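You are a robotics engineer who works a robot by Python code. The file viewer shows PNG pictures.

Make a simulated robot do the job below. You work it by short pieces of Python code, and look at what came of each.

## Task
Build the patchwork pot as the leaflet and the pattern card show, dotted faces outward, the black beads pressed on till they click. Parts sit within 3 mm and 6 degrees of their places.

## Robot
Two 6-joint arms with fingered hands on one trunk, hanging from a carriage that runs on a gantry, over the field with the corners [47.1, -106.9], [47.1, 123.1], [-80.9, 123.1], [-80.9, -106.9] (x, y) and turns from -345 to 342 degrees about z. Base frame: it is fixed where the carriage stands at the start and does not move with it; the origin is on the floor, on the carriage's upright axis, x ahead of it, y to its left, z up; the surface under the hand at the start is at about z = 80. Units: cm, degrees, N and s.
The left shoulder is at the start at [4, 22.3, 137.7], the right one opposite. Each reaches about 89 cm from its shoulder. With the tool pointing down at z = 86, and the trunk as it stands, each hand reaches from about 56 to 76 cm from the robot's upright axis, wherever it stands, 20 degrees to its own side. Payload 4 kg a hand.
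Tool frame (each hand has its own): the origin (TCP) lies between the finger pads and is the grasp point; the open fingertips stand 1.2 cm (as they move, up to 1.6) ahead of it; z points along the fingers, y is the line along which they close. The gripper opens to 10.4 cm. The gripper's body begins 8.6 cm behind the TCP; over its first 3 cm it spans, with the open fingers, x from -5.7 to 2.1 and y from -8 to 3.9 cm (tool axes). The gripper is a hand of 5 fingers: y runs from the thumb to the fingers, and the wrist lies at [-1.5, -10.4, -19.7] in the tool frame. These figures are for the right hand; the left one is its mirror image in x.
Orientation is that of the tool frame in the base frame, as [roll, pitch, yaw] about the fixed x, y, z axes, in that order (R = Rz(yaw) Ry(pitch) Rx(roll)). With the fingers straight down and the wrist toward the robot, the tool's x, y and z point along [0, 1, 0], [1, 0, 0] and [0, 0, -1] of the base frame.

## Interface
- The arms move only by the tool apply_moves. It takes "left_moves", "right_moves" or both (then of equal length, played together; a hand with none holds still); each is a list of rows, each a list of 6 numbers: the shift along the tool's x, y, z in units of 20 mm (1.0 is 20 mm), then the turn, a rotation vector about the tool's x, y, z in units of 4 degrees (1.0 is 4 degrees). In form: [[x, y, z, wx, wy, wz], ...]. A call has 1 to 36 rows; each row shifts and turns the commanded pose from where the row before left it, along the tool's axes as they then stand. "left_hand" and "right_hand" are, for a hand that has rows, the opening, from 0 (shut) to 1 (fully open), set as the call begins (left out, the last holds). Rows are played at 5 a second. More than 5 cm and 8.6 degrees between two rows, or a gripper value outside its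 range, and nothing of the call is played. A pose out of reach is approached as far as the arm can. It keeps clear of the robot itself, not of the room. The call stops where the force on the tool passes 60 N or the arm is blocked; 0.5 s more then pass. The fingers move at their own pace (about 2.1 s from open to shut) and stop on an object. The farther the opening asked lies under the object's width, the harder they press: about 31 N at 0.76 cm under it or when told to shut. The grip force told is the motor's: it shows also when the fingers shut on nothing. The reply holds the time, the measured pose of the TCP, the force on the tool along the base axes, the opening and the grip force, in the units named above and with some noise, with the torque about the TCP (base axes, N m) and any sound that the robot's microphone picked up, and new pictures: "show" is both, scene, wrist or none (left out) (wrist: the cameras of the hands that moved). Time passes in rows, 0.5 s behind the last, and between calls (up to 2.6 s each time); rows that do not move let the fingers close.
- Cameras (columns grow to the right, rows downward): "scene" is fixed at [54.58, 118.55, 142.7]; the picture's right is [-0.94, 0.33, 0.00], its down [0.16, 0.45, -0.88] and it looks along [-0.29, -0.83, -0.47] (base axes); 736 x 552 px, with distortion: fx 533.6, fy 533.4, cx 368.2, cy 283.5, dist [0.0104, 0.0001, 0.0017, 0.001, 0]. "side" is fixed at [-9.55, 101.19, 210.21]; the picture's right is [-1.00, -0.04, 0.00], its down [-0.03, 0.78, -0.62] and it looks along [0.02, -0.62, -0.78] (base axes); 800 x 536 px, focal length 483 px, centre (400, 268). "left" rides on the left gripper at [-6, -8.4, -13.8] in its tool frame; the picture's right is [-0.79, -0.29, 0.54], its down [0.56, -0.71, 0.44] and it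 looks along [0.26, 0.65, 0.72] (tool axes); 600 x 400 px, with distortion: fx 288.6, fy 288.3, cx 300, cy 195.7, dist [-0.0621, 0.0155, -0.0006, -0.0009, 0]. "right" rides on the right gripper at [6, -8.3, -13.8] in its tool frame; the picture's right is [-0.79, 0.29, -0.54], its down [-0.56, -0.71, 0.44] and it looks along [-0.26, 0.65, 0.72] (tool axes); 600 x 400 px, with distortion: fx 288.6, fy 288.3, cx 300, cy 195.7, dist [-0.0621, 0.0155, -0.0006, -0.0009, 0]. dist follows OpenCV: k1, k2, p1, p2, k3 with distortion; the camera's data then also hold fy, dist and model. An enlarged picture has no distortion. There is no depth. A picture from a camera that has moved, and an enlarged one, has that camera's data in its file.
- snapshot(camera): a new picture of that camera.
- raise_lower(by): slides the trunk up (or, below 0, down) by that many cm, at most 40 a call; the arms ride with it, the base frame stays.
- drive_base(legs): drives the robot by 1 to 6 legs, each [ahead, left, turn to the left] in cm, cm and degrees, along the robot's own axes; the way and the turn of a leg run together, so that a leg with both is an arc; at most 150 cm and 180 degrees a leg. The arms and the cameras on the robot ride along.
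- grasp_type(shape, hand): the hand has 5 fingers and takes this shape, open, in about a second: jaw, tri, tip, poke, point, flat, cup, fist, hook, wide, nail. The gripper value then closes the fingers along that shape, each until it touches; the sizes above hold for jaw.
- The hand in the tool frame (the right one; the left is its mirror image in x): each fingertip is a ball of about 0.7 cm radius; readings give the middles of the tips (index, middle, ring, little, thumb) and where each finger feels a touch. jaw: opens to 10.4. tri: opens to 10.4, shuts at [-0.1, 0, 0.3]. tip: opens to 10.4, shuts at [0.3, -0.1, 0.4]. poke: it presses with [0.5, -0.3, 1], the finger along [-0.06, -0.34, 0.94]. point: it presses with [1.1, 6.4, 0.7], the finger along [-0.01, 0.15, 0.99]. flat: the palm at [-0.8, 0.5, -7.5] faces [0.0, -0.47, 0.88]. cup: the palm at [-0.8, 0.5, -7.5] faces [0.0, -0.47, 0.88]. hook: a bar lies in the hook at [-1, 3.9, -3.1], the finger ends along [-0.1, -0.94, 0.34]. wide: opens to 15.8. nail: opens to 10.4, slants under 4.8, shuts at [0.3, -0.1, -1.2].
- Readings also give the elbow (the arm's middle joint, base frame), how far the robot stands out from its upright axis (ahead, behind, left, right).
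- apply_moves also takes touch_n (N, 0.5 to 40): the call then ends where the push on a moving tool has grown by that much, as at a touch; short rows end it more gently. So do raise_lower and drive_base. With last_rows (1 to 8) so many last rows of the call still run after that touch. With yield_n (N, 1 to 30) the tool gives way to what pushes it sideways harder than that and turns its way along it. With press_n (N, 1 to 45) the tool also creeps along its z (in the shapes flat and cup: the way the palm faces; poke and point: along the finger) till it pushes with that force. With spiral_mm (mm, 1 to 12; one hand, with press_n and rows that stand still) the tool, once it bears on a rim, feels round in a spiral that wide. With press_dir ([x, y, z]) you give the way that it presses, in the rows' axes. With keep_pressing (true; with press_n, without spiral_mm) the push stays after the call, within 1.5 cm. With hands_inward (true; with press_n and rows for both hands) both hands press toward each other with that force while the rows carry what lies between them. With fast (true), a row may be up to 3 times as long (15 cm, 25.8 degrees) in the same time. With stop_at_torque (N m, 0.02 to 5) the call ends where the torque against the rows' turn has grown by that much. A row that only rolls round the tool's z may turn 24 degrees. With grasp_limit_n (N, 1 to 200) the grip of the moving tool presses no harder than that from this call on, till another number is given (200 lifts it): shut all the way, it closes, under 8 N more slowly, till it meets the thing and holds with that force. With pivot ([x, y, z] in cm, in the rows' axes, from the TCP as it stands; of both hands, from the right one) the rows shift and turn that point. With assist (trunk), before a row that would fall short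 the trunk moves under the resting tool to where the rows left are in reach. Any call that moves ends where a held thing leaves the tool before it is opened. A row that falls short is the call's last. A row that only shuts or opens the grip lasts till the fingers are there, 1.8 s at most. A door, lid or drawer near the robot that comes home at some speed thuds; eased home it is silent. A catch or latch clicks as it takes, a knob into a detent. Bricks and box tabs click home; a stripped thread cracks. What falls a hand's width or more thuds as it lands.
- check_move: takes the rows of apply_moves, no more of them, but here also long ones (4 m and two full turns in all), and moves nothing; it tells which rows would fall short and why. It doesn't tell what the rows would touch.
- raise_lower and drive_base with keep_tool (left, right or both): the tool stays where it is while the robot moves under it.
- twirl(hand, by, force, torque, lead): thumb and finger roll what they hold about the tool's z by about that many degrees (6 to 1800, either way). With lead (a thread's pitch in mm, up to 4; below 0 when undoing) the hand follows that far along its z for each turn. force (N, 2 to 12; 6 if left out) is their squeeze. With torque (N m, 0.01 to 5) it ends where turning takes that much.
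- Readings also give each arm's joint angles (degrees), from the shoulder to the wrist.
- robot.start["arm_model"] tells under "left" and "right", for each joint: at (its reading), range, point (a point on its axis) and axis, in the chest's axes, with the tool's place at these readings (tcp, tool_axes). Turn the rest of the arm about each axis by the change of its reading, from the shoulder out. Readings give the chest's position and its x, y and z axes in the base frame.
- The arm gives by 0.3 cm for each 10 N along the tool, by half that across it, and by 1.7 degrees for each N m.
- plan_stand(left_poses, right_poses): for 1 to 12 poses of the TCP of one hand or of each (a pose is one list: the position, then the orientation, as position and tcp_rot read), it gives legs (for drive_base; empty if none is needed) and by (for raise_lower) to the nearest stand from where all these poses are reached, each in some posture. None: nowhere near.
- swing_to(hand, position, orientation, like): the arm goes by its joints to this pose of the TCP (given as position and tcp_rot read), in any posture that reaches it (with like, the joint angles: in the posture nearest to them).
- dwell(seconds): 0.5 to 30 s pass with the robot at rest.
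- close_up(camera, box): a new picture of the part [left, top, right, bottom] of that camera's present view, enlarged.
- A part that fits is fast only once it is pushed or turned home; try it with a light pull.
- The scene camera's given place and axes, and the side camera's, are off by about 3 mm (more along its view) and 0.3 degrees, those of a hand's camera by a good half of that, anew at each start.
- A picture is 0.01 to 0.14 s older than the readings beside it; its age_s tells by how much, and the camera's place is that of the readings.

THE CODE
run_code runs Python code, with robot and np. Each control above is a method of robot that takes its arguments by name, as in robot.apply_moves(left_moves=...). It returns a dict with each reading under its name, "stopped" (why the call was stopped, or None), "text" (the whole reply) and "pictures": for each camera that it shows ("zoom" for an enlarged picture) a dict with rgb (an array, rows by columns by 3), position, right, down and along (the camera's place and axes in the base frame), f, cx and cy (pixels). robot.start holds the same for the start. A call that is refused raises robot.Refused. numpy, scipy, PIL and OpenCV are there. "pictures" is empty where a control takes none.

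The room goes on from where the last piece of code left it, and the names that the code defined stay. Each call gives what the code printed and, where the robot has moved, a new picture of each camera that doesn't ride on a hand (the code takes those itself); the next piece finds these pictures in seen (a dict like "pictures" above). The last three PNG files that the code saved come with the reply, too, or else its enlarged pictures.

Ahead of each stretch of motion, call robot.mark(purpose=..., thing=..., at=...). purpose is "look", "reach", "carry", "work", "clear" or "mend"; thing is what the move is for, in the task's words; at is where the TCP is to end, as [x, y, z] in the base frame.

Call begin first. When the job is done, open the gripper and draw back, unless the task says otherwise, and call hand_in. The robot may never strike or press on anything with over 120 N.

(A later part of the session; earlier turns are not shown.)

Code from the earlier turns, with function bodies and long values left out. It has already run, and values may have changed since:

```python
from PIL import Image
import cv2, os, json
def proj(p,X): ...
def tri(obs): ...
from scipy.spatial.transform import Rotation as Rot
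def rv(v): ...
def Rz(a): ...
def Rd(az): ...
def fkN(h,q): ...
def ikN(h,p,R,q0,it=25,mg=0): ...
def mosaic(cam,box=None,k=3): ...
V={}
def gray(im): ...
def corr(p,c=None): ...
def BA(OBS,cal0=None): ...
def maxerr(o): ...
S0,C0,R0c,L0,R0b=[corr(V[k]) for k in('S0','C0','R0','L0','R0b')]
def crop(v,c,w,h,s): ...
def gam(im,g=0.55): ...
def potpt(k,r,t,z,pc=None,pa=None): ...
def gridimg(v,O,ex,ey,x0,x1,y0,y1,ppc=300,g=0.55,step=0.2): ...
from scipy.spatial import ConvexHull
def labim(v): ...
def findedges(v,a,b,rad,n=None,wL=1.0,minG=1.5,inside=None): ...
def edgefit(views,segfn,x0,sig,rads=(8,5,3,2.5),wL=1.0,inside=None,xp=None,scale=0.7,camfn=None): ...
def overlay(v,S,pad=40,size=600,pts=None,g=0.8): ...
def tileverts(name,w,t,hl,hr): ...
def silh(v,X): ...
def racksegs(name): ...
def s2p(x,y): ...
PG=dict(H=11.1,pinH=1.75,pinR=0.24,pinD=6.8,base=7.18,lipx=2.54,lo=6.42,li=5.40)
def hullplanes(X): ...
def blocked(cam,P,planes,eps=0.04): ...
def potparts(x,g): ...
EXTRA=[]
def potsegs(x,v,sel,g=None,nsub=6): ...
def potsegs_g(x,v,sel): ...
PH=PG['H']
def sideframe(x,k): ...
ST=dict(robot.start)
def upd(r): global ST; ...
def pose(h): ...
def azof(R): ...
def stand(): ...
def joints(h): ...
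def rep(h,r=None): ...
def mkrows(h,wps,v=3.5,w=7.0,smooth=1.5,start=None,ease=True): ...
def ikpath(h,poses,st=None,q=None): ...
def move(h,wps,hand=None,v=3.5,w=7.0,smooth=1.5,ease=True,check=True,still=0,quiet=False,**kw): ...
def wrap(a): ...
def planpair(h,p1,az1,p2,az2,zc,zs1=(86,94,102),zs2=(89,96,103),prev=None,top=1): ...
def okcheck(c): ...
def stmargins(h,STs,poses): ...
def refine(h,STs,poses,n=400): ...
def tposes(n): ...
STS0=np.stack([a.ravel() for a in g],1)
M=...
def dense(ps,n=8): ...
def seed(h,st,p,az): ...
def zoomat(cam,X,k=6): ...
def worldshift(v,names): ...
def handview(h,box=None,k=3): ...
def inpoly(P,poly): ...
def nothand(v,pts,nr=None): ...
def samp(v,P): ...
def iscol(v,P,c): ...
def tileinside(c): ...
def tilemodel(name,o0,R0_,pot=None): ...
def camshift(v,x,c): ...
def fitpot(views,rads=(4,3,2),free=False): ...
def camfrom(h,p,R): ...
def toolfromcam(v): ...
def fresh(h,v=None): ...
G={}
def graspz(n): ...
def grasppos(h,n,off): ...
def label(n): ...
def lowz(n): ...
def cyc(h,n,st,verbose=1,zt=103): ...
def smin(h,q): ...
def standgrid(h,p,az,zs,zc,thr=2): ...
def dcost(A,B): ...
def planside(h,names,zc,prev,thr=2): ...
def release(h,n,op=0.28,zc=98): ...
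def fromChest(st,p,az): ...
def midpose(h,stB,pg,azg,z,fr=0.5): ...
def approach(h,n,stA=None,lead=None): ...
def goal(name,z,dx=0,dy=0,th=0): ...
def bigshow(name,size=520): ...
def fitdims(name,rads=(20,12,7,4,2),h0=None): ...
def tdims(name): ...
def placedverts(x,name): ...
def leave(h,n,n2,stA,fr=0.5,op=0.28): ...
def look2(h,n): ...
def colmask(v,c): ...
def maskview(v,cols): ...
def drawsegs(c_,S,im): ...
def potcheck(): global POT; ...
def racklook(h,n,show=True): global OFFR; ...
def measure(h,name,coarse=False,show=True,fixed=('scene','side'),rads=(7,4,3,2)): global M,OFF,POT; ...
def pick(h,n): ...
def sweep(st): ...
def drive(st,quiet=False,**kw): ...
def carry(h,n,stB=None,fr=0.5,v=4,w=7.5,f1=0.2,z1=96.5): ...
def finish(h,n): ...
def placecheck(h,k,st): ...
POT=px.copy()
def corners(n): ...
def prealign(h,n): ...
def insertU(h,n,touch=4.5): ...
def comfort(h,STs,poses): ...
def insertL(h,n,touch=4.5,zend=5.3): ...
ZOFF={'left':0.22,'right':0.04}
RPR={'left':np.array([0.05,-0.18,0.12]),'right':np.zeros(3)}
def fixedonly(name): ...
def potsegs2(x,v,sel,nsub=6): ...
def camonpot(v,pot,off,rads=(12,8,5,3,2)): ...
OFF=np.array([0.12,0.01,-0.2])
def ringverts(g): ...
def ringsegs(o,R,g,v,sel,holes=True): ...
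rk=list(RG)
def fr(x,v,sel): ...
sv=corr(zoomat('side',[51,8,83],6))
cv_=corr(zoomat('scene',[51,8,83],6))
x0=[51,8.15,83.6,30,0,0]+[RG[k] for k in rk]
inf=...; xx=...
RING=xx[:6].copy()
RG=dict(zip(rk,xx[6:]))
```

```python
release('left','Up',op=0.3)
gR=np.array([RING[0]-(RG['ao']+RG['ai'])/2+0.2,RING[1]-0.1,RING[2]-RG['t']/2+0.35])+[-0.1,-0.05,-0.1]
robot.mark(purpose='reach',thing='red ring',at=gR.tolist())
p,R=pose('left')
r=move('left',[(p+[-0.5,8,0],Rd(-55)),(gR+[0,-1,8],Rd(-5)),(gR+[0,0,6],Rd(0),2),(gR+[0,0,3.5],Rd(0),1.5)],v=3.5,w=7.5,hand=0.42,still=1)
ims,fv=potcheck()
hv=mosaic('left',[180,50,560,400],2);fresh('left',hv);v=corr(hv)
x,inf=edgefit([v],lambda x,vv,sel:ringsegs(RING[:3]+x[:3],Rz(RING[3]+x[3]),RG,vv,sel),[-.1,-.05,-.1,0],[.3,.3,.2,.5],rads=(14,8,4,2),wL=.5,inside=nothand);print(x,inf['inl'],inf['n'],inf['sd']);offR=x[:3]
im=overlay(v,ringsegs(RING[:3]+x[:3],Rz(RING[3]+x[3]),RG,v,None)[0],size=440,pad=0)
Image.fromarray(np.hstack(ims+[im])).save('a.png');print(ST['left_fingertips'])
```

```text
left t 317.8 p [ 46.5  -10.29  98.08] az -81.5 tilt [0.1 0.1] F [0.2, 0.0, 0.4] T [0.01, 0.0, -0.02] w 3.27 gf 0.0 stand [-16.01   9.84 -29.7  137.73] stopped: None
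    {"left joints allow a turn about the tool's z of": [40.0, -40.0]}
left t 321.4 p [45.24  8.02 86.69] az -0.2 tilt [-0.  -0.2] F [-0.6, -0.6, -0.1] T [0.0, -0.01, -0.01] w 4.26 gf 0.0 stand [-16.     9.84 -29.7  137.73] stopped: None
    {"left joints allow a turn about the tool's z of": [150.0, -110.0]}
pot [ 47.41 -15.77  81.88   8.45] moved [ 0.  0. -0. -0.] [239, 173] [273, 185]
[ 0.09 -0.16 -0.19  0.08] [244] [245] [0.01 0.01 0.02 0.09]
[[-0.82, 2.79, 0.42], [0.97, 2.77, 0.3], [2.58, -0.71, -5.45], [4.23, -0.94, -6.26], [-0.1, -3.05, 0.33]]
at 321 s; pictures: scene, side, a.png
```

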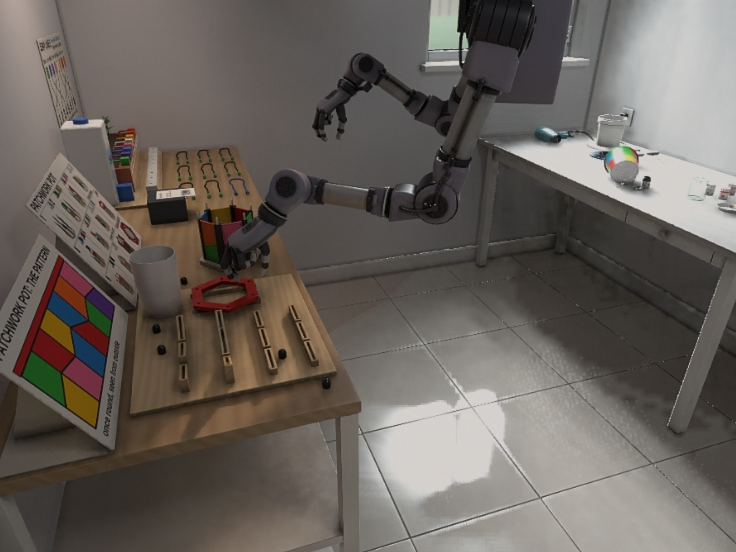

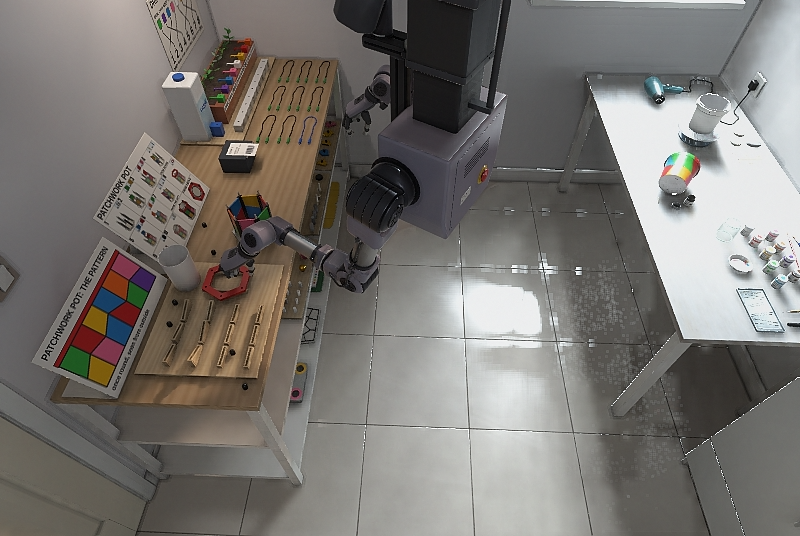

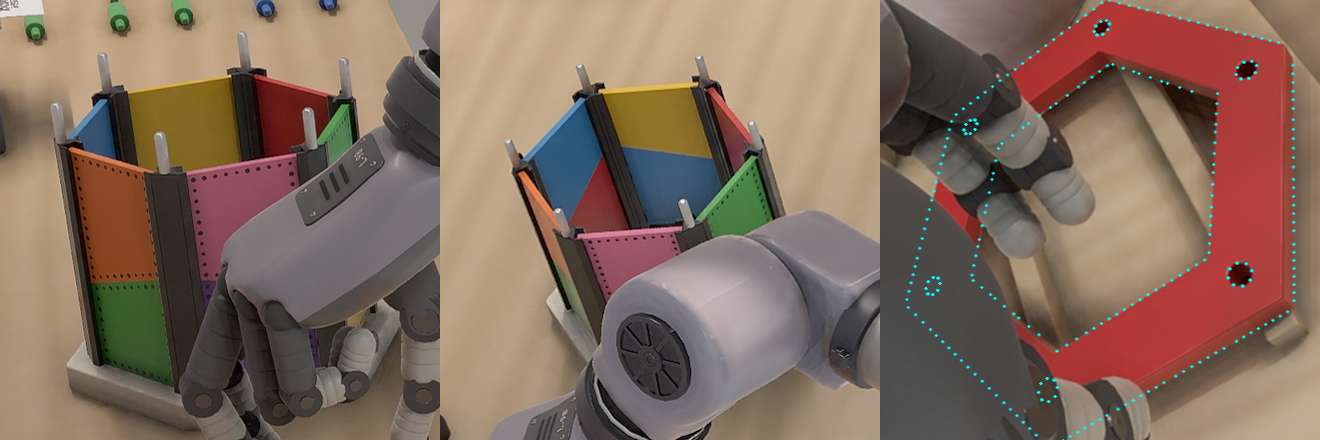

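```python
p,R=pose('left');tips=np.array(ST['left_fingertips'])@R.T+p
ims=[]
for vv,T in((v,tips),(corr(zoomat('scene',p,6)),tips-offR)):
    d=np.linalg.norm(p-vv['position']);w=vv['f']*10/d;c_=crop(vv,proj(vv,p)[0],w,w,600/w);im=gam(c_['rgb'],.7).copy()
    for q,t in zip(proj(c_,T),T): cv2.circle(im,tuple((q*16).round().astype(int).tolist()),int(16*0.7*c_['f']/((t-c_['position'])@c_['along'])),(0,255,255),1,cv2.LINE_AA,4)
    ims.append(cv2.resize(im,(600,600)))
Image.fromarray(np.hstack(ims)).save('a.png')
```

```text
at 321 s; pictures: a.png
```

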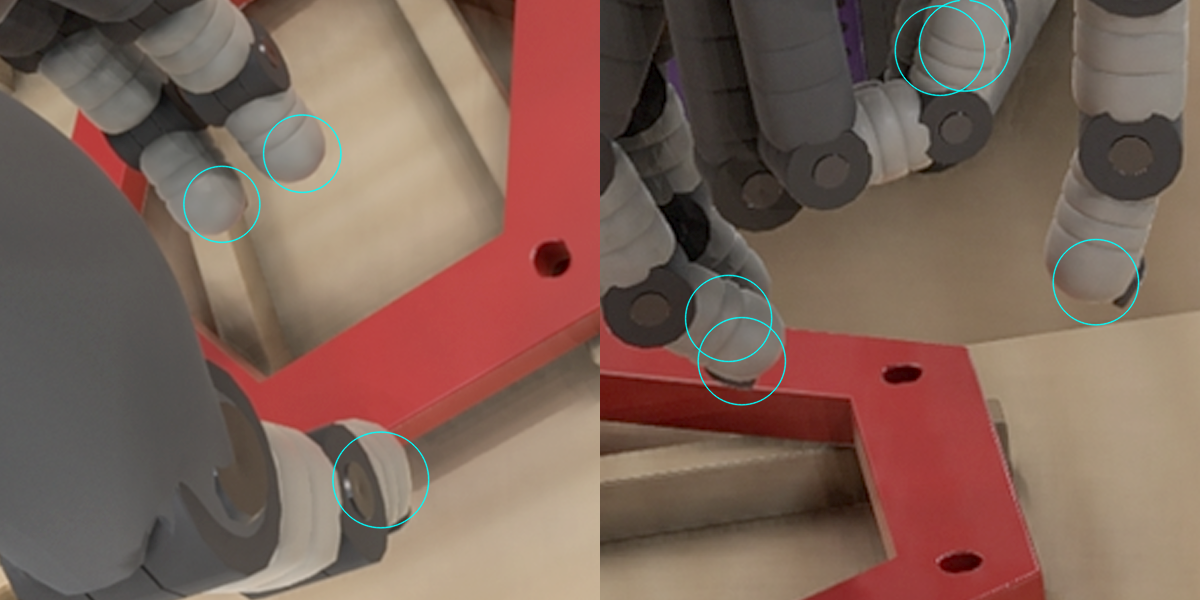

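```python
gR=np.array([45.35,7.92,83.14])
move('left',[(gR,Rd(0))],v=1.2,quiet=True,touch_n=6);rep('left')
assert ST['stopped'] is None
r=upd(robot.apply_moves(left_moves=[[0.]*6],left_hand=0,grasp_limit_n=25));rep('left',r);print(ST['left_fingertips'])
p,R=pose('left');GRr=dict(o=R.T@(RING[:3]+offR-p),R=R.T@Rz(RING[3]))
robot.mark(purpose='carry',thing='red ring',at=[46.5,-10,93.7])
r=move('left',[(p+[0,0,1.5],R,0.7),(p+[-0.7,0,4.5],Rd(-3),1.5)],still=2);print(ST['left_fingertips'])
def ringfit(views,o0,R0_,rads=(14,8,4,2),sig=(.3,.3,.3,3,3,3)):
    pf=lambda x:(o0+x[:3],rv(np.radians(x[3:6]))@R0_)
    f=lambda x,vv,sel:ringsegs(*pf(x),RG,vv,sel)
    x,inf=edgefit(views,f,np.zeros(6),sig,rads=rads,wL=.5,inside=nothand)
    return (*pf(x),inf)
hv=mosaic('left',[180,50,560,400],2);p,R=fresh('left',hv);v=corr(hv)
o,Rr,inf=ringfit([v],p+R@GRr['o'],R@GRr['R'],rads=(25,14,8,4,2));print(o,np.degrees(Rot.from_matrix(Rr@(R@GRr['R']).T).as_rotvec()),inf['inl'],inf['n'],R.T@(o-p),GRr['o'])
z=corr(zoomat('scene',o,6));c_=crop(z,proj(z,o+[-3,0,2])[0],640,480,1)
Image.fromarray(np.hstack([overlay(v,ringsegs(o,Rr,RG,v,None)[0],size=480,pad=0),c_['rgb']])).save('a.png')
```

```text
left t 323.5 p [45.23  8.06 83.3 ] az -0.2 tilt [-0.1 -0.2] F [1.1, 0.6, -0.5] T [0.02, -0.03, -0.01] w 4.26 gf 0.1 stand [-16.     9.85 -29.7  137.73] stopped: None
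left t 325.6 p [45.25  8.01 83.34] az -0.2 tilt [-0.1 -0.2] F [-0.6, 0.1, -0.8] T [0.0, -0.02, 0.04] w 1.52 gf 24.8 stand [-16.01   9.85 -29.7  137.73] stopped: None
    {'left_mean force': [-0.02, -0.18, -0.09], 'left_touch': [[-0.73, 1.12, 0.41], [1.05, 1.05, 0.35], None, None, [0.01, -1.11, 0.25]], 'right_mean force': [0.05, -0.23, -0.01], "left joints allow a turn about the tool's z of": [130.0, -100.0]}
[[-0.68, 1.56, 0.39], [1.04, 1.45, 0.42], [2.69, -0.72, -6.09], [4.2, -0.87, -6.6], [-0.02, -1.48, 0.23]]
left t 327.6 p [44.52  7.89 87.81] az -2.9 tilt [0.1 0.2] F [0.1, -0.1, -0.8] T [0.01, 0.03, 0.02] w 1.51 gf 25.3 stand [-16.01   9.85 -29.7  137.73] stopped: None
    {'left_mean force': [0.02, -0.12, -0.7], 'left_touch': [[-0.67, 1.11, 0.38], [1.0, 1.12, 0.32], None, None, [-0.05, -1.06, 0.24]], 'right_mean force': [-0.31, -0.48, -0.08], "left joints allow a turn about the tool's z of": [160.0, -130.0]}
[[-0.68, 1.65, 0.38], [1.01, 1.56, 0.38], [2.68, -0.52, -6.48], [4.28, -0.83, -7.04], [-0.02, -1.48, 0.23]]
[50.62  7.77 87.49] [1.07 2.16 0.38] [232] [232] [0.18 6.04 0.17] [ 0.03  5.85 -0.06]
at 328 s; pictures: scene, side, a.png
```

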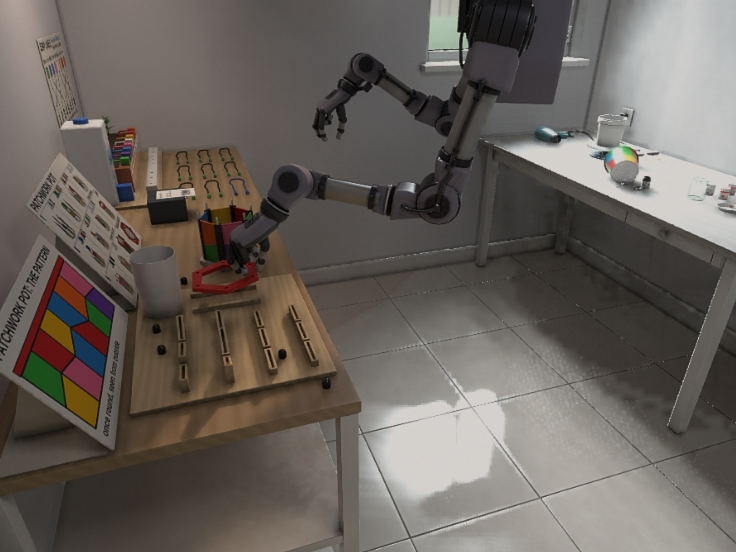

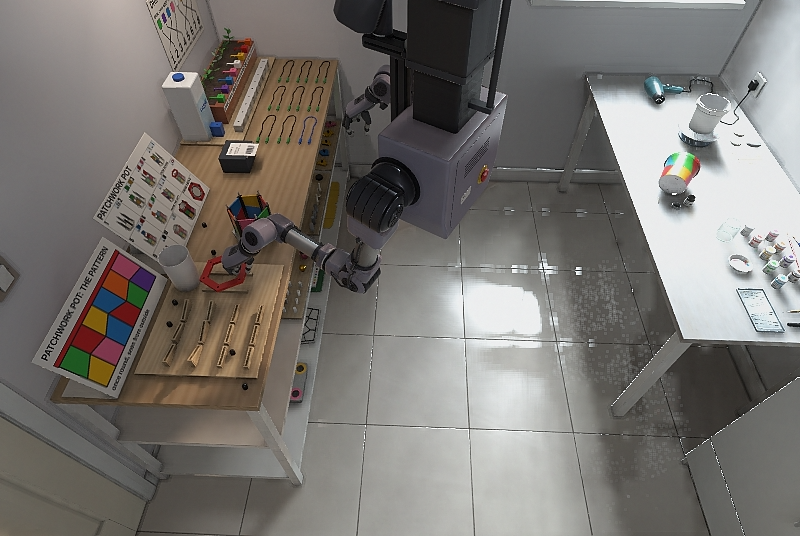

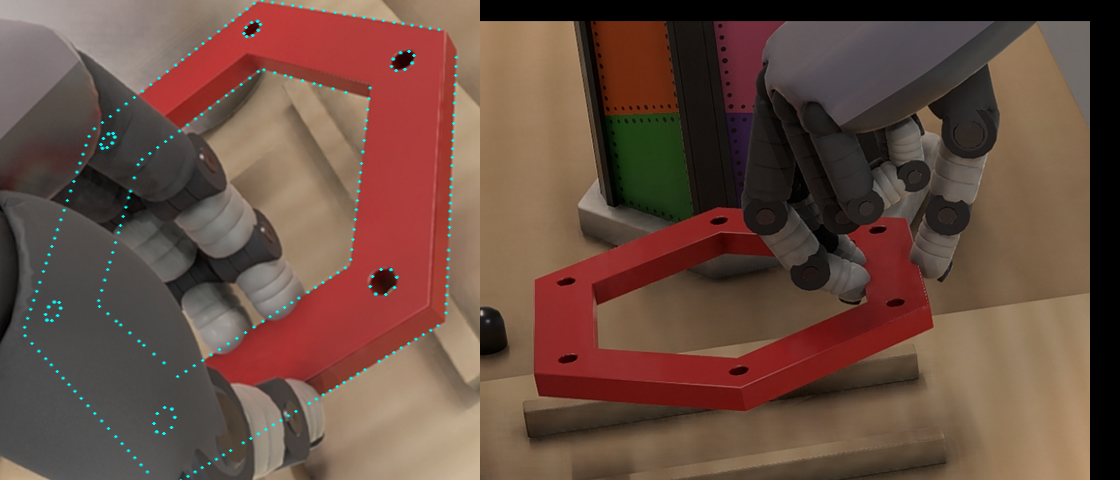

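```python
GRr=dict(o=R.T@(o-p),R=R.T@Rr)
def ringgoal(zb,dx=0,dy=0):
    """zb: height of the ring's underside over the base"""
    Rr=Rz(POT[3]-60);R=Rr@GRr['R'].T
    return POT[:3]+[dx,dy,zb+RG['t']]-R@GRr['o']+OFF,R
OFF=np.array([0.12,0.03,-0.2])
pg,Rg=ringgoal(PH+PG['pinH']+0.9);p,R=pose('left');print(pg)
r=move('left',[(np.array([44.0,7.8,93]),Rd(-15)),(np.array([44.2,6.5,99]),Rd(-40)),(pg+[0,0,2.6],Rg),(pg,Rg,0.8)],v=2.5,w=5.5,still=1)
def measring(coarse=False):
    global POT,OFF,M
    hv=mosaic('left',[200,60,540,400],2.2);p,R=fresh('left',hv);hv=corr(hv)
    fv=[corr(zoomat(c,POT[:3]+[0,0,9],5 if c=='scene' else 6)) for c in('scene','side')]
    o0=p-OFF+R@GRr['o'];R0_=R@GRr['R']
    X=ringverts(dict(RG,ao=RG['ao']+.2,ai=RG['ai']-.2))@R0_.T+o0
    EXTRA[:]=[hullplanes(X[[k,(k+1)%6,6+k,6+(k+1)%6,12+k,12+(k+1)%6,18+k,18+(k+1)%6]]) for k in range(6)]
    px,inf=fitpot(fv,rads=(5,3,2));print('pot moved',px[:4]-POT[:4],inf['inl'],inf['n'])
    hc,cx,inf=camonpot(hv,POT,OFF);print('camshift',cx,inf['inl'],inf['n'],inf['sd'])
    o0=o0+OFF+cx[:3];OFF=-cx[:3];Rp=Rz(POT[3]-60)
    o,Rr,_=ringfit([hc],o0,R0_,rads=(20,12,6,3) if coarse else (8,4,2))
    for nm,vs in(('hand',[hc]),('fixed',fv),('all',[hc]+fv)):
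        o1,R1,inf=ringfit(vs,o,Rr,rads=(6,4,2));print('  ',nm,o1-POT[:3]-[0,0,RG['t']],np.degrees(Rot.from_matrix(R1@Rp.T).as_rotvec()),inf['inl'],inf['n'],inf['sd'])
    GRr['o']=R.T@(o1-p+OFF);GRr['R']=R.T@R1;M=dict(hc=hc,fv=fv,o=o1,R=R1)
    Image.fromarray(np.hstack([overlay(v,np.vstack([ringsegs(o1,R1,RG,v,None)[0],potsegs2(POT,v,None)[0]]),size=500,pad=0) for v in [hc]+fv])).save('a.png')
measring(True)
```

```text
[46.52 -9.78 96.37]
left t 331.9 p [46.44 -9.65 96.52] az -81.8 tilt [-2.5 -1.1] F [0.2, 0.2, -1.5] T [0.05, -0.03, -0.02] w 1.44 gf 25.0 stand [-16.02   9.84 -29.7  137.73] stopped: None
    {'left_touch': [[-0.68, 1.05, 0.41], [1.05, 1.04, 0.23], None, None, [-0.02, -1.11, 0.34]], "left joints allow a turn about the tool's z of": [40.0, -40.0]}
pot moved [ 0.   -0.02  0.   -0.04] [273, 139] [314, 172]
camshift [-0.2   0.08  0.35  0.04 -0.17  0.05] [143] [147] [0.01 0.02 0.03 0.12 0.1  0.09]
   hand [ 0.15  0.28 14.03] [-0.26 -1.2   1.37] [244] [247] [0.01 0.03 0.04 0.19 0.19 0.1 ]
   fixed [ 0.17  0.29 14.05] [-0.4  -0.86  1.18] [231, 113] [235, 131] [0.01 0.02 0.01 0.07 0.08 0.17]
   all [ 0.15  0.31 14.05] [-0.27 -0.98  1.34] [248, 232, 116] [249, 236, 132] [0.01 0.01 0.01 0.05 0.07 0.08]
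at 332 s; pictures: scene, side, a.png
```

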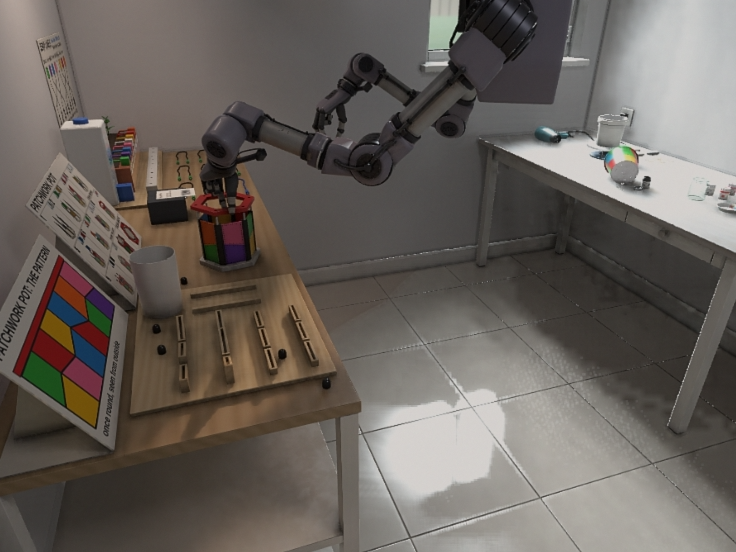

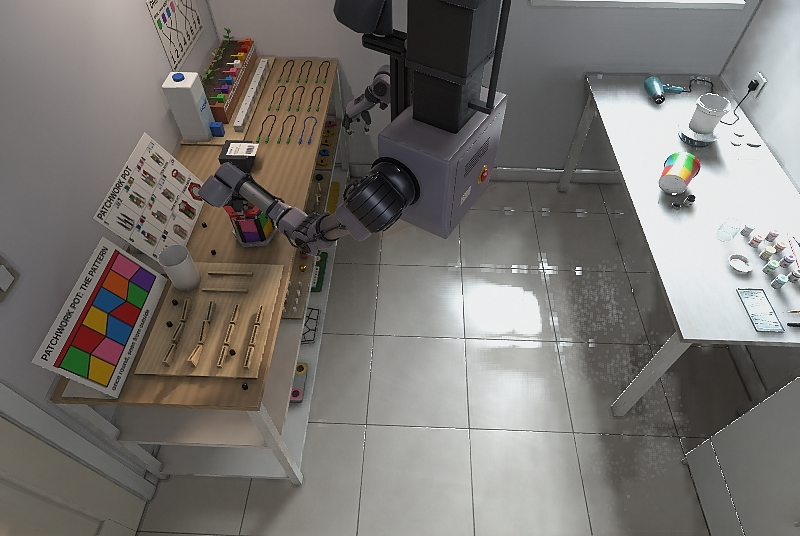

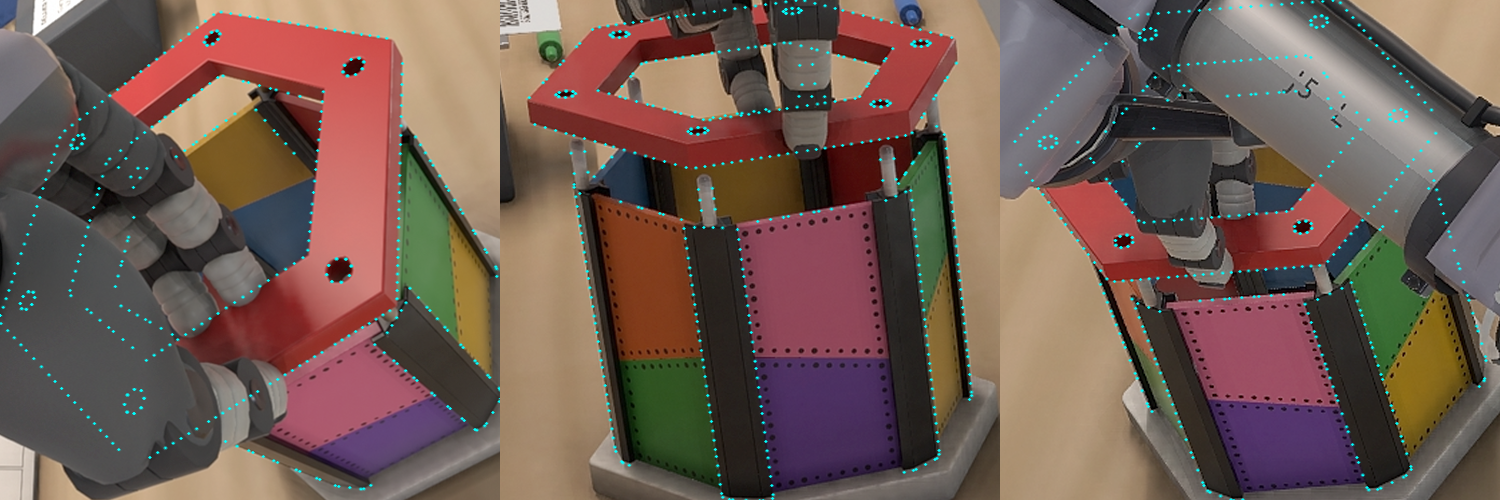

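```python
r=move('left',[ringgoal(13.7),ringgoal(13.2)],v=0.3,w=1,smooth=0.8,touch_n=3,still=1)
measring()
```

```text
left t 333.3 p [46.52 -9.96 95.7 ] az -83.2 tilt [-1.8 -2. ] F [0.3, 0.6, -0.9] T [0.03, 0.0, -0.02] w 1.48 gf 25.1 stand [-16.02   9.85 -29.7  137.73] stopped: None
    {'left_touch': [[-0.62, 1.09, 0.4], [1.01, 1.06, 0.24], None, None, [0.02, -1.09, 0.33]], "left joints allow a turn about the tool's z of": [30.0, -50.0]}
pot moved [ 0.   -0.03  0.   -0.03] [261, 133] [303, 158]
camshift [-0.23  0.04  0.22  0.16 -0.14  0.03] [131] [132] [0.02 0.03 0.03 0.19 0.13 0.08]
   hand [-0.04  0.02 13.19] [-0.01  0.51 -1.06] [250] [252] [0.01 0.03 0.04 0.18 0.19 0.1 ]
   fixed [-0.03  0.   13.2 ] [-0.16  0.68 -1.22] [229, 104] [236, 131] [0.01 0.03 0.01 0.07 0.08 0.18]
   all [-0.04  0.03 13.21] [-0.05  0.6  -1.08] [250, 231, 107] [252, 237, 128] [0.   0.01 0.01 0.05 0.07 0.08]
at 333 s; pictures: scene, side, a.png
```

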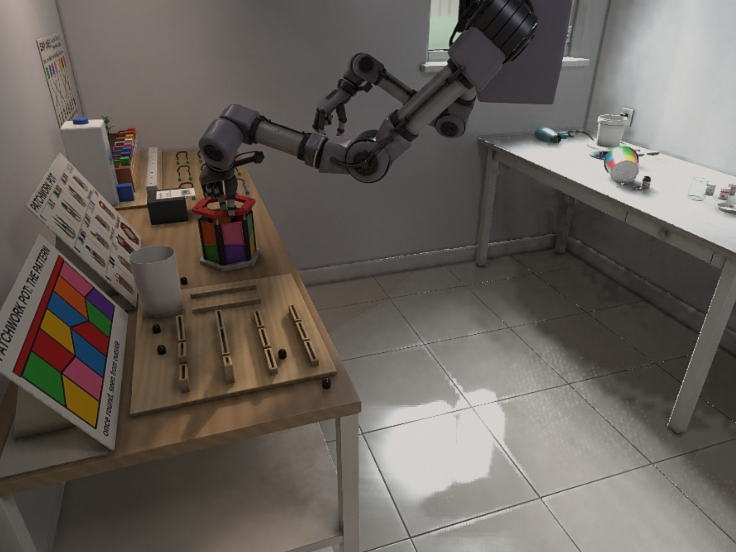

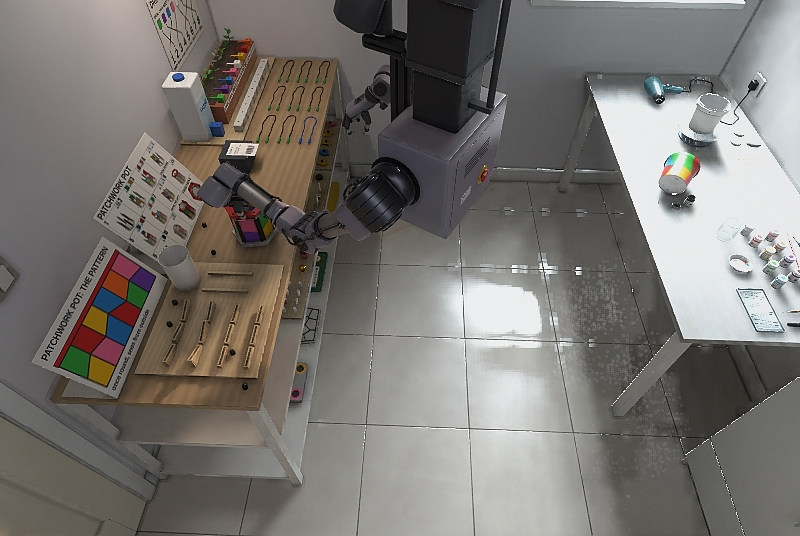

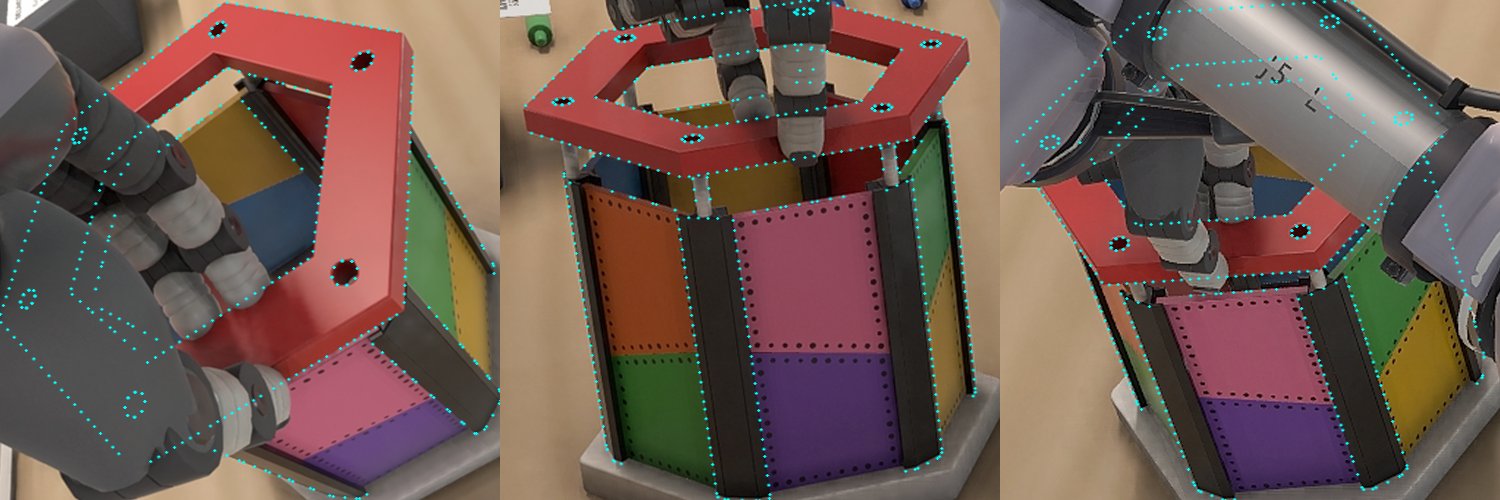

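```python
r=move('left',[(*ringgoal(13.08),0.1),(*ringgoal(12.4),0.15),(*ringgoal(PH+0.0),0.25)],w=0.6,smooth=0.7,touch_n=5)
measring()
```

```text
left t 336.1 p [ 46.39 -10.04  93.94] az -82.3 tilt [-2.2 -1.3] F [-1.0, 0.4, 1.2] T [0.04, 0.01, 0.0] w 1.52 gf 24.7 stand [-16.     9.85 -29.7  137.73] stopped: None
    {'left_touch': [[-0.71, 0.95, 0.41], [1.01, 1.0, 0.31], None, None, [0.03, -1.12, 0.4]], "left joints allow a turn about the tool's z of": [30.0, -40.0]}
pot moved [-0.01  0.02 -0.   -0.07] [233, 131] [258, 154]
camshift [-0.13  0.03  0.03  0.1  -0.2   0.16] [113] [113] [0.02 0.03 0.07 0.21 0.15 0.08]
   hand [-0.02 -0.07 11.22] [-0.1  -0.13  0.02] [217] [235] [0.01 0.03 0.04 0.19 0.2  0.11]
   fixed [-0.02 -0.07 11.29] [-0.25  0.03 -0.1 ] [207, 96] [219, 117] [0.01 0.02 0.01 0.08 0.09 0.19]
   all [-0.03 -0.02 11.29] [ 0.01 -0.15  0.02] [217, 198, 96] [232, 219, 119] [0.01 0.01 0.01 0.06 0.08 0.09]
at 336 s; pictures: scene, side, a.png
```

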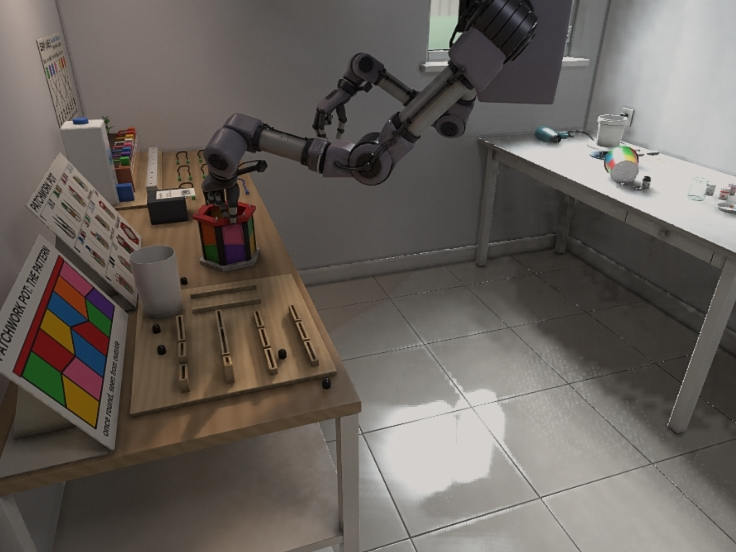

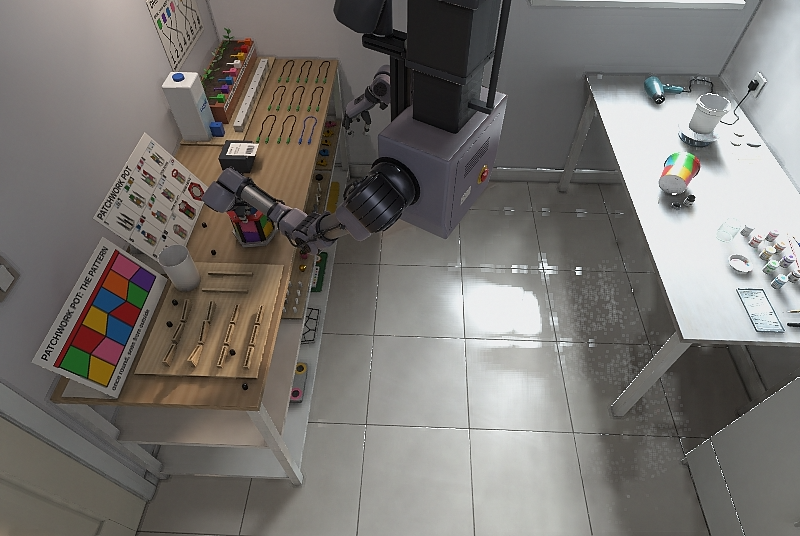

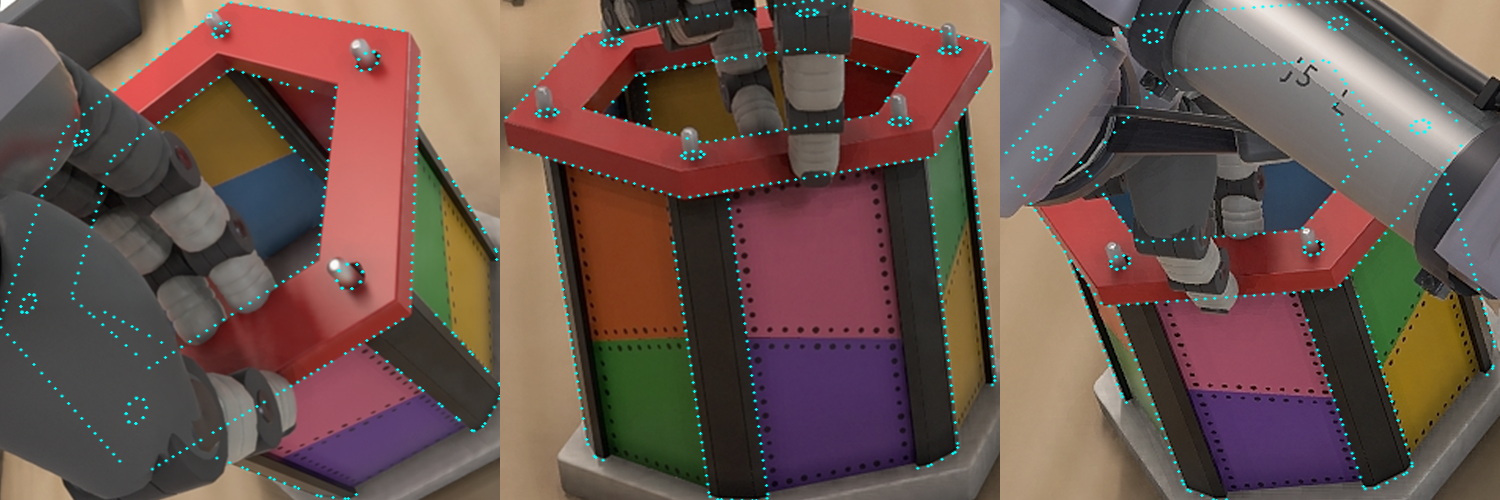

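```python
BG=dict(r=0.8,h=1.8,d=0.8)
def beadverts(g,n=20):
    a=np.arange(n)*2*np.pi/n;rings=[(g['r'],0)]+[(g['r']*np.cos(t),g['h']-g['d']+g['d']*np.sin(t)) for t in np.radians([0,15,30,45,60,75])]
    return np.vstack([np.c_[r*np.cos(a),r*np.sin(a),np.full(n,z)] for r,z in rings]+[[[0,0,g['h']]]])
def beadsegs(o,R,g,v,sel):
    X=beadverts(g)@R.T+o
    if sel is None:
        h=ConvexHull(proj(v,X)).vertices;q=proj(v,X[h]);keep=[0]
        for i in range(1,len(h)):
            if np.linalg.norm(q[i]-q[keep[-1]])>6: keep.append(i)
        h=h[keep];sel=np.c_[h,np.roll(h,-1)]
    return np.stack([X[sel[:,0]],X[sel[:,1]]],1),sel
def darkinside(v,pts,nr):
    if len(pts)==0:return np.zeros(0,bool)
    a=samp(v,pts+2.5*nr)[0].astype(float).mean(1);b=samp(v,pts-2.5*nr)[0].astype(float).mean(1)
    return (a<b-8)&(a<75)
B0={'b1':(65.74,17.06,81.2),'b2':(64.7,25.2,81.2),'b3':(42.82,33.96,81.2),'b4':(36.79,44.19,80.35),'b5':(59.73,-5.0,80.35),'b6':(66.7,-17.8,80.35)}
print(tri([(R0c,855,934),(corr(zoomat('side',[66.7,-17.8,81],6)),400,268)]))
BEAD={};ims=[];bk=list(BG)
for b,o in B0.items():
    vs=[corr(zoomat('side',o,6)),corr(zoomat('scene',o,6))]+{'b1':[L0],'b2':[],'b3':[L0],'b4':[],'b5':[R0c],'b6':[R0c]}[b]
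    if b=='b6':vs=[vs[0],vs[2]]
    f=lambda x,v,sel:beadsegs(x[:3],np.eye(3),dict(zip(bk,x[3:])),v,sel)
    x,inf=edgefit(vs,f,list(o)+list(BG.values()),[.5,.5,.3,.1,.2,.1],rads=(14,8,4,2),inside=darkinside);print(b,x,inf['inl'],inf['n'],inf['sd']);BEAD[b]=x[:3]
    ims.append(np.vstack([overlay(v,f(x,v,None)[0],size=200,pad=12,g=.6) for v in (vs[0],vs[-1])]))
Image.fromarray(np.hstack(ims)).save('a.png')
```

```text
(array([ 66.74, -17.74,  81.25]), [0.03128572539305048, 0.03128572539303378])
b1 [65.76 17.04 81.41  0.78  1.77  0.8 ] [39, 60, 54] [39, 60, 55] [0.01 0.01 0.02 0.01 0.03 0.06]
b2 [64.77 25.1  81.39  0.79  1.75  0.75] [41, 63] [41, 63] [0.01 0.02 0.02 0.01 0.03 0.07]
b3 [42.83 33.97 81.42  0.78  1.76  0.72] [42, 56, 45] [42, 61, 50] [0.01 0.01 0.02 0.01 0.03 0.07]
b4 [36.81 44.19 80.54  0.79  1.71  0.77] [39, 58] [42, 58] [0.01 0.02 0.02 0.01 0.04 0.08]
b5 [59.78 -4.98 80.51  0.78  1.76  0.73] [36, 52, 61] [36, 52, 61] [0.01 0.01 0.02 0.01 0.03 0.06]
b6 [ 66.85 -17.75  80.51   0.78   1.79   0.8 ] [32, 65] [33, 66] [0.02 0.01 0.05 0.01 0.06 0.09]
at 336 s; pictures: a.png
```

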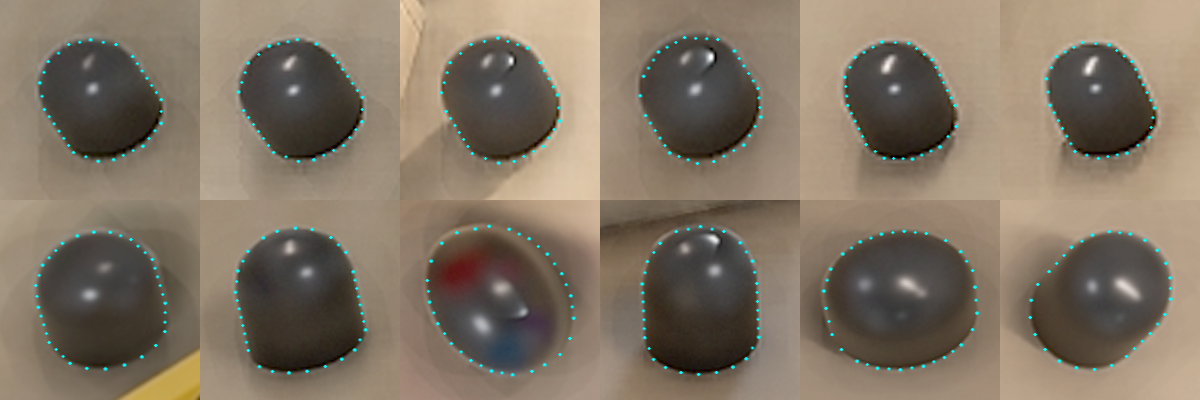

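```python
BG=dict(r=0.785,h=1.76,d=0.77)
for b in BEAD: BEAD[b][2]=81.41 if b in('b1','b2','b3') else 80.52
# cup: truncated cone
def cupverts(r0,r1,h,n=36):
    a=np.arange(n)*2*np.pi/n;return np.vstack([np.c_[r*np.cos(a),r*np.sin(a),np.full(n,z)] for r,z in((r0,0),(r1,h))])
def cupsegs(o,R,g,v,sel):
    X=cupverts(*g)@R.T+o
    if sel is None:
        h=ConvexHull(proj(v,X)).vertices;sel=np.c_[h,np.roll(h,-1)]
        sel=np.array(list({tuple(s) for s in sel}|{(36+i,36+(i+1)%36) for i in range(36) if (36+(i+1)%36,36+i) not in {tuple(s) for s in sel}}))
    return np.stack([X[sel[:,0]],X[sel[:,1]]],1),sel
vs=[corr(zoomat('side',[64.5,7,88],6)),corr(zoomat('scene',[64.5,7,88],5)),L0]
f=lambda x,v,sel:cupsegs(x[:3],np.eye(3),x[3:],v,sel)
x,inf=edgefit(vs,f,[64.5,7.5,81.41,4.2,4.3,12.8],[.5,.5,.01,.3,.3,.5],rads=(25,15,8,4,2));print('cup',x,inf['inl'],inf['n']);CUP=x[:3].copy();CG=x[3:].copy()
im=np.hstack([overlay(v,f(x,v,None)[0],size=420,pad=15) for v in vs])
print('leaflet bottom corner',tri([(R0c,272,465),(C0,637,948)]),tri([(S0,752,297),(C0,669,517)]))
print('rack Lr near top corners',tri([(S0,826,1357),(C0,1480,1297)]),tri([(S0,795,1354),(C0,1436,1306)]))
print('rack Up/Uy top',tri([(L0,808,697),(C0,917,988)]))
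Image.fromarray(im).save('a.png')
```

```text
cup [64.58  8.06 81.42  4.22  4.5  13.49] [191, 141, 317] [241, 229, 373]
leaflet bottom corner (array([70.37,  4.66, 80.85]), [0.01664607170179337, 0.016646071701766327]) (array([ 70.2 , -36.7 ,  81.43]), [0.1257200789682661, 0.12572007896826753])
rack Lr near top corners (array([44.5 , 38.53, 82.68]), [0.07964437471016708, 0.07964437471015479]) (array([45.93, 38.53, 82.75]), [0.010117624390138724, 0.01011762439013788])
rack Up/Uy top (array([60.2 , 17.2 , 84.47]), [0.042946830241511726, 0.04294683024151534])
at 336 s; pictures: a.png
```

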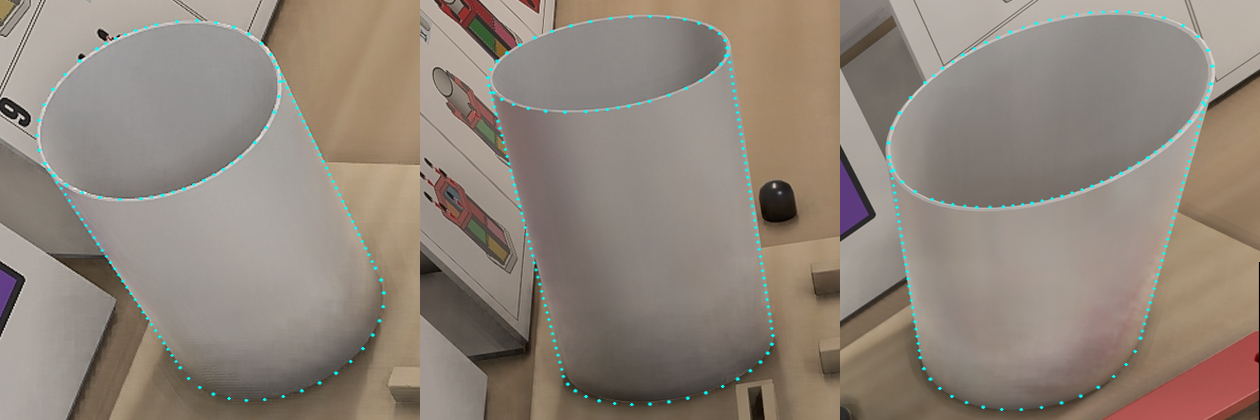

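```python
def pinxy(k): return (POT[:3]+Rz(POT[3]+60*k)@[PG['pinD'],0,0])[:2]
BAZ={'b1':('left',[-32]),'b2':('left',[-42,-50,-60]),'b3':('left',[-102,102]),'b4':('left',[-10,0,10,20]),'b5':('left',[-40]),'b6':('right',[-80])}
def cbead(b,h=None,azs=None,S=STS0):
    h=h or BAZ[b][0];azs=azs or BAZ[b][1];o=BEAD[b]
    return np.max([comfort(h,S,[((*o[:2],z),a) for z in(o[2]+1,90,98)]) for a in azs],0)
def cpin(h,k,S=STS0):
    azs=np.arange(-120,121,10);C=np.array([comfort(h,S,[((*pinxy(k),z),a) for z in(95,100)]) for a in azs]);return C.max(0)
CP={(h,k):cpin(h,k) for h in('left','right') for k in range(6)}
CB={b:cbead(b) for b in BAZ}
print([pinxy(k).round(1).tolist() for k in range(6)])
for b in BAZ:
    h=BAZ[b][0];row=[]
    for k in range(6):
        m=np.minimum(CB[b],CP[h,k]);i=m.argmax();row.append('%d:%s %.0f'%(k,STS0[i,:3].astype(int).tolist(),m[i]))
    print(b,*row)
m=np.min([CB['b1'],CB['b2'],CB['b5']]+[CP['left',k] for k in(0,1,2)],0);i=np.argsort(-m)[:4];print(STS0[i],m[i])
m=np.min([CB['b1'],CB['b2'],CB['b5']]+[CP['left',k] for k in(0,5,4)],0);i=np.argsort(-m)[:4];print(STS0[i],m[i])
for b,azs in(('b3',[-102,102]),('b4',[-20,-10,0,10])):
    c=cbead(b,'right',azs);print(b,'right',*['%d:%s %.0f'%(k,STS0[np.minimum(c,CP['right',k]).argmax(),:3].astype(int).tolist(),np.minimum(c,CP['right',k]).max()) for k in range(6)])
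```

```text
[[54.1, -14.8], [49.9, -9.5], [43.2, -10.5], [40.7, -16.8], [44.9, -22.1], [51.6, -21.1]]
b1 0:[-8, 14, -45] 12 1:[8, 44, -70] 12 2:[-6, 34, -60] 12 3:[-10, 30, -60] 11 4:[-12, 16, -50] 10 5:[-8, 8, -40] 11
b2 0:[-8, 8, -35] 10 1:[-10, 22, -45] 11 2:[-10, 28, -50] 10 3:[-12, 24, -50] 9 4:[-10, 10, -40] 5 5:[-8, 6, -35] 6
b3 0:[2, -32, 0] 5 1:[-14, 6, -25] 6 2:[-18, 12, -30] 6 3:[-18, 8, -30] 2 4:[-8, -24, -10] -1 5:[-2, -30, -5] 2
b4 0:[-8, -22, 0] 2 1:[-14, -16, -5] 5 2:[-24, -8, -15] 6 3:[-24, -8, -15] 3 4:[-18, -16, -10] -1 5:[-18, -18, -10] -2
b5 0:[-10, 2, -45] 12 1:[-8, 14, -55] 12 2:[10, 44, -90] 12 3:[6, 36, -80] 12 4:[6, 36, -80] 12 5:[-10, 2, -45] 12
b6 0:[24, 30, -15] 10 1:[18, 28, -5] 7 2:[24, 34, -20] 3 3:[14, 20, -5] 1 4:[24, 32, -20] 4 5:[20, 30, -10] 9
[[ -8.    12.   -40.   137.76]
 [ -8.     4.   -35.   137.76]
 [ -8.     6.   -35.   137.76]
 [ -6.    -2.   -30.   137.76]] [4.59 4.55 3.88 3.02]
[[-10.    10.   -40.   137.76]
 [ -8.    10.   -40.   137.76]
 [-10.     4.   -35.   137.76]
 [-10.     8.   -40.   137.76]] [2.97 2.92 2.87 2.65]
b3 right 0:[-18, 32, 30] 4 1:[-16, 48, 25] 4 2:[8, 70, 0] 4 3:[10, 64, 0] 1 4:[-16, 38, 25] 2 5:[-20, 30, 30] 3
b4 right 0:[-24, 20, 45] 2 1:[-26, 30, 35] 4 2:[-26, 42, 25] 5 3:[-30, 36, 30] 3 4:[-26, 32, 30] -0 5:[-24, 22, 40] 0
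at 336 s; pictures: none, as the robot has not moved
```

```python
stA=[-10,4,-43]
print(comfort('left',np.array([stA+[137.7]]),[((*BEAD['b5'][:2],z),-40) for z in(81.5,90,98)]),[(a,float(comfort('left',np.array([stA+[137.7]]),[((*pinxy(5),z),a) for z in(95,100)])[0].round())) for a in(-80,-60,-40,-20)])
h='left';p,R=pose(h)
robot.mark(purpose='clear',thing='red ring',at=[float(p[0]),float(p[1]),99.])
rows,_=mkrows(h,[(np.r_[p[:2],98],Rd(azof(R)),1.5),(p+[4,3,5.5],Rd(-62))],v=3,smooth=1)
r=upd(robot.apply_moves(left_moves=[[0.]*6]*2+rows,left_hand=0.36));rep(h,r)
BT={'left':np.array([0.17,-0.05,1.27]),'right':np.array([-0.17,-0.1,1.27])}
def beadgrasp(h,b,az,off): return BEAD[b]+off-Rd(az)@BT[h]
OFFB=np.array([0.1,0,-0.2]);g=beadgrasp(h,'b5',-40,OFFB)
robot.mark(purpose='reach',thing='black bead',at=g.tolist())
print(sweep(stA)[0]['left'][-1]);drive(stA);p,R=pose(h)
r=move(h,[(g+[0,0,17.5],Rd(-40)),(g+[0,0,7],Rd(-40),3),(g+[0,0,2.6],Rd(-40),1.5)],v=3.5,hand=0.29,still=1,touch_n=None) if False else move(h,[(g+[0,0,17.5],Rd(-40)),(g+[0,0,7],Rd(-40),3),(g+[0,0,2.6],Rd(-40),1.5)],v=3.5,hand=0.29,still=1)
def beadlook(h,b,off):
    hv=mosaic(h,[280,220,400,360] if h=='left' else [200,220,320,360],3);p,R=fresh(h,hv);v=corr(hv)
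    f=lambda x,vv,sel:beadsegs(BEAD[b]+x,np.eye(3),BG,vv,sel)
    x0=np.array(off,float);x0[2]=-ZOFF[h];res=[]
    for s in((0,0),(.3,0),(-.3,0),(0,.3),(0,-.3)):
        x,inf=edgefit([v],f,x0+[*s,0],[.5,.5,.05],rads=(20,10,5,2),inside=lambda v,p_,n:darkinside(v,p_,n)&nothand2(v,p_),xp=x0);res.append((inf['inl'][0],x,inf))
    _,x,inf=max(res,key=lambda a:a[0]);print('bead offset',x,inf['inl'],inf['n'],'in tool',R.T@(BEAD[b]+x-p))
    return x,overlay(v,f(x,v,None)[0],size=440,pad=90,g=.6)
nothand2=lambda v,p_:np.ones(len(p_),bool)
x,im=beadlook(h,'b5',OFFB);OFFB=x
p,R=pose(h);ims=[im]
for c in('scene','side'):
    z=corr(zoomat(c,p,6));ims.append(gam(crop(z,proj(z,p+[0,0,3])[0],440,440,1)['rgb'],.7))
Image.fromarray(np.hstack(ims)).save('a.png');print(ST['left_fingertips'])
```

```text
[10.49] [(-80, 12.0), (-60, 11.0), (-40, 8.0), (-20, 4.0)]
left t 339.6 p [50.28 -6.99 99.15] az -61.9 tilt [ 0.1 -0.2] F [0.8, 0.9, 0.1] T [-0.01, -0.03, 0.0] w 3.82 gf 0.0 stand [-16.01   9.84 -29.7  137.73] stopped: None
    {"left joints allow a turn about the tool's z of": [50.0, -120.0]}
[ 50.64 -27.63  99.15]
drive -> [ -9.93   4.06 -42.9  137.82] None 341.1
left t 344.7 p [59.66 -5.13 84.34] az -40.0 tilt [-0.   0.2] F [0.1, 0.2, 0.0] T [-0.02, 0.03, 0.0] w 2.99 gf 0.1 stand [ -9.9    4.06 -42.9  137.82] stopped: None
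    {"left joints allow a turn about the tool's z of": [60.0, -110.0]}
bead offset [ 0.08 -0.1  -0.25] [65] [69] in tool [0.06 0.04 3.8 ]
[[-0.69, 2.19, 0.33], [1.08, 2.19, 0.45], [2.56, -0.65, -5.49], [4.23, -0.92, -6.21], [-0.04, -2.27, 0.31]]
at 345 s; pictures: scene, side, a.png
```

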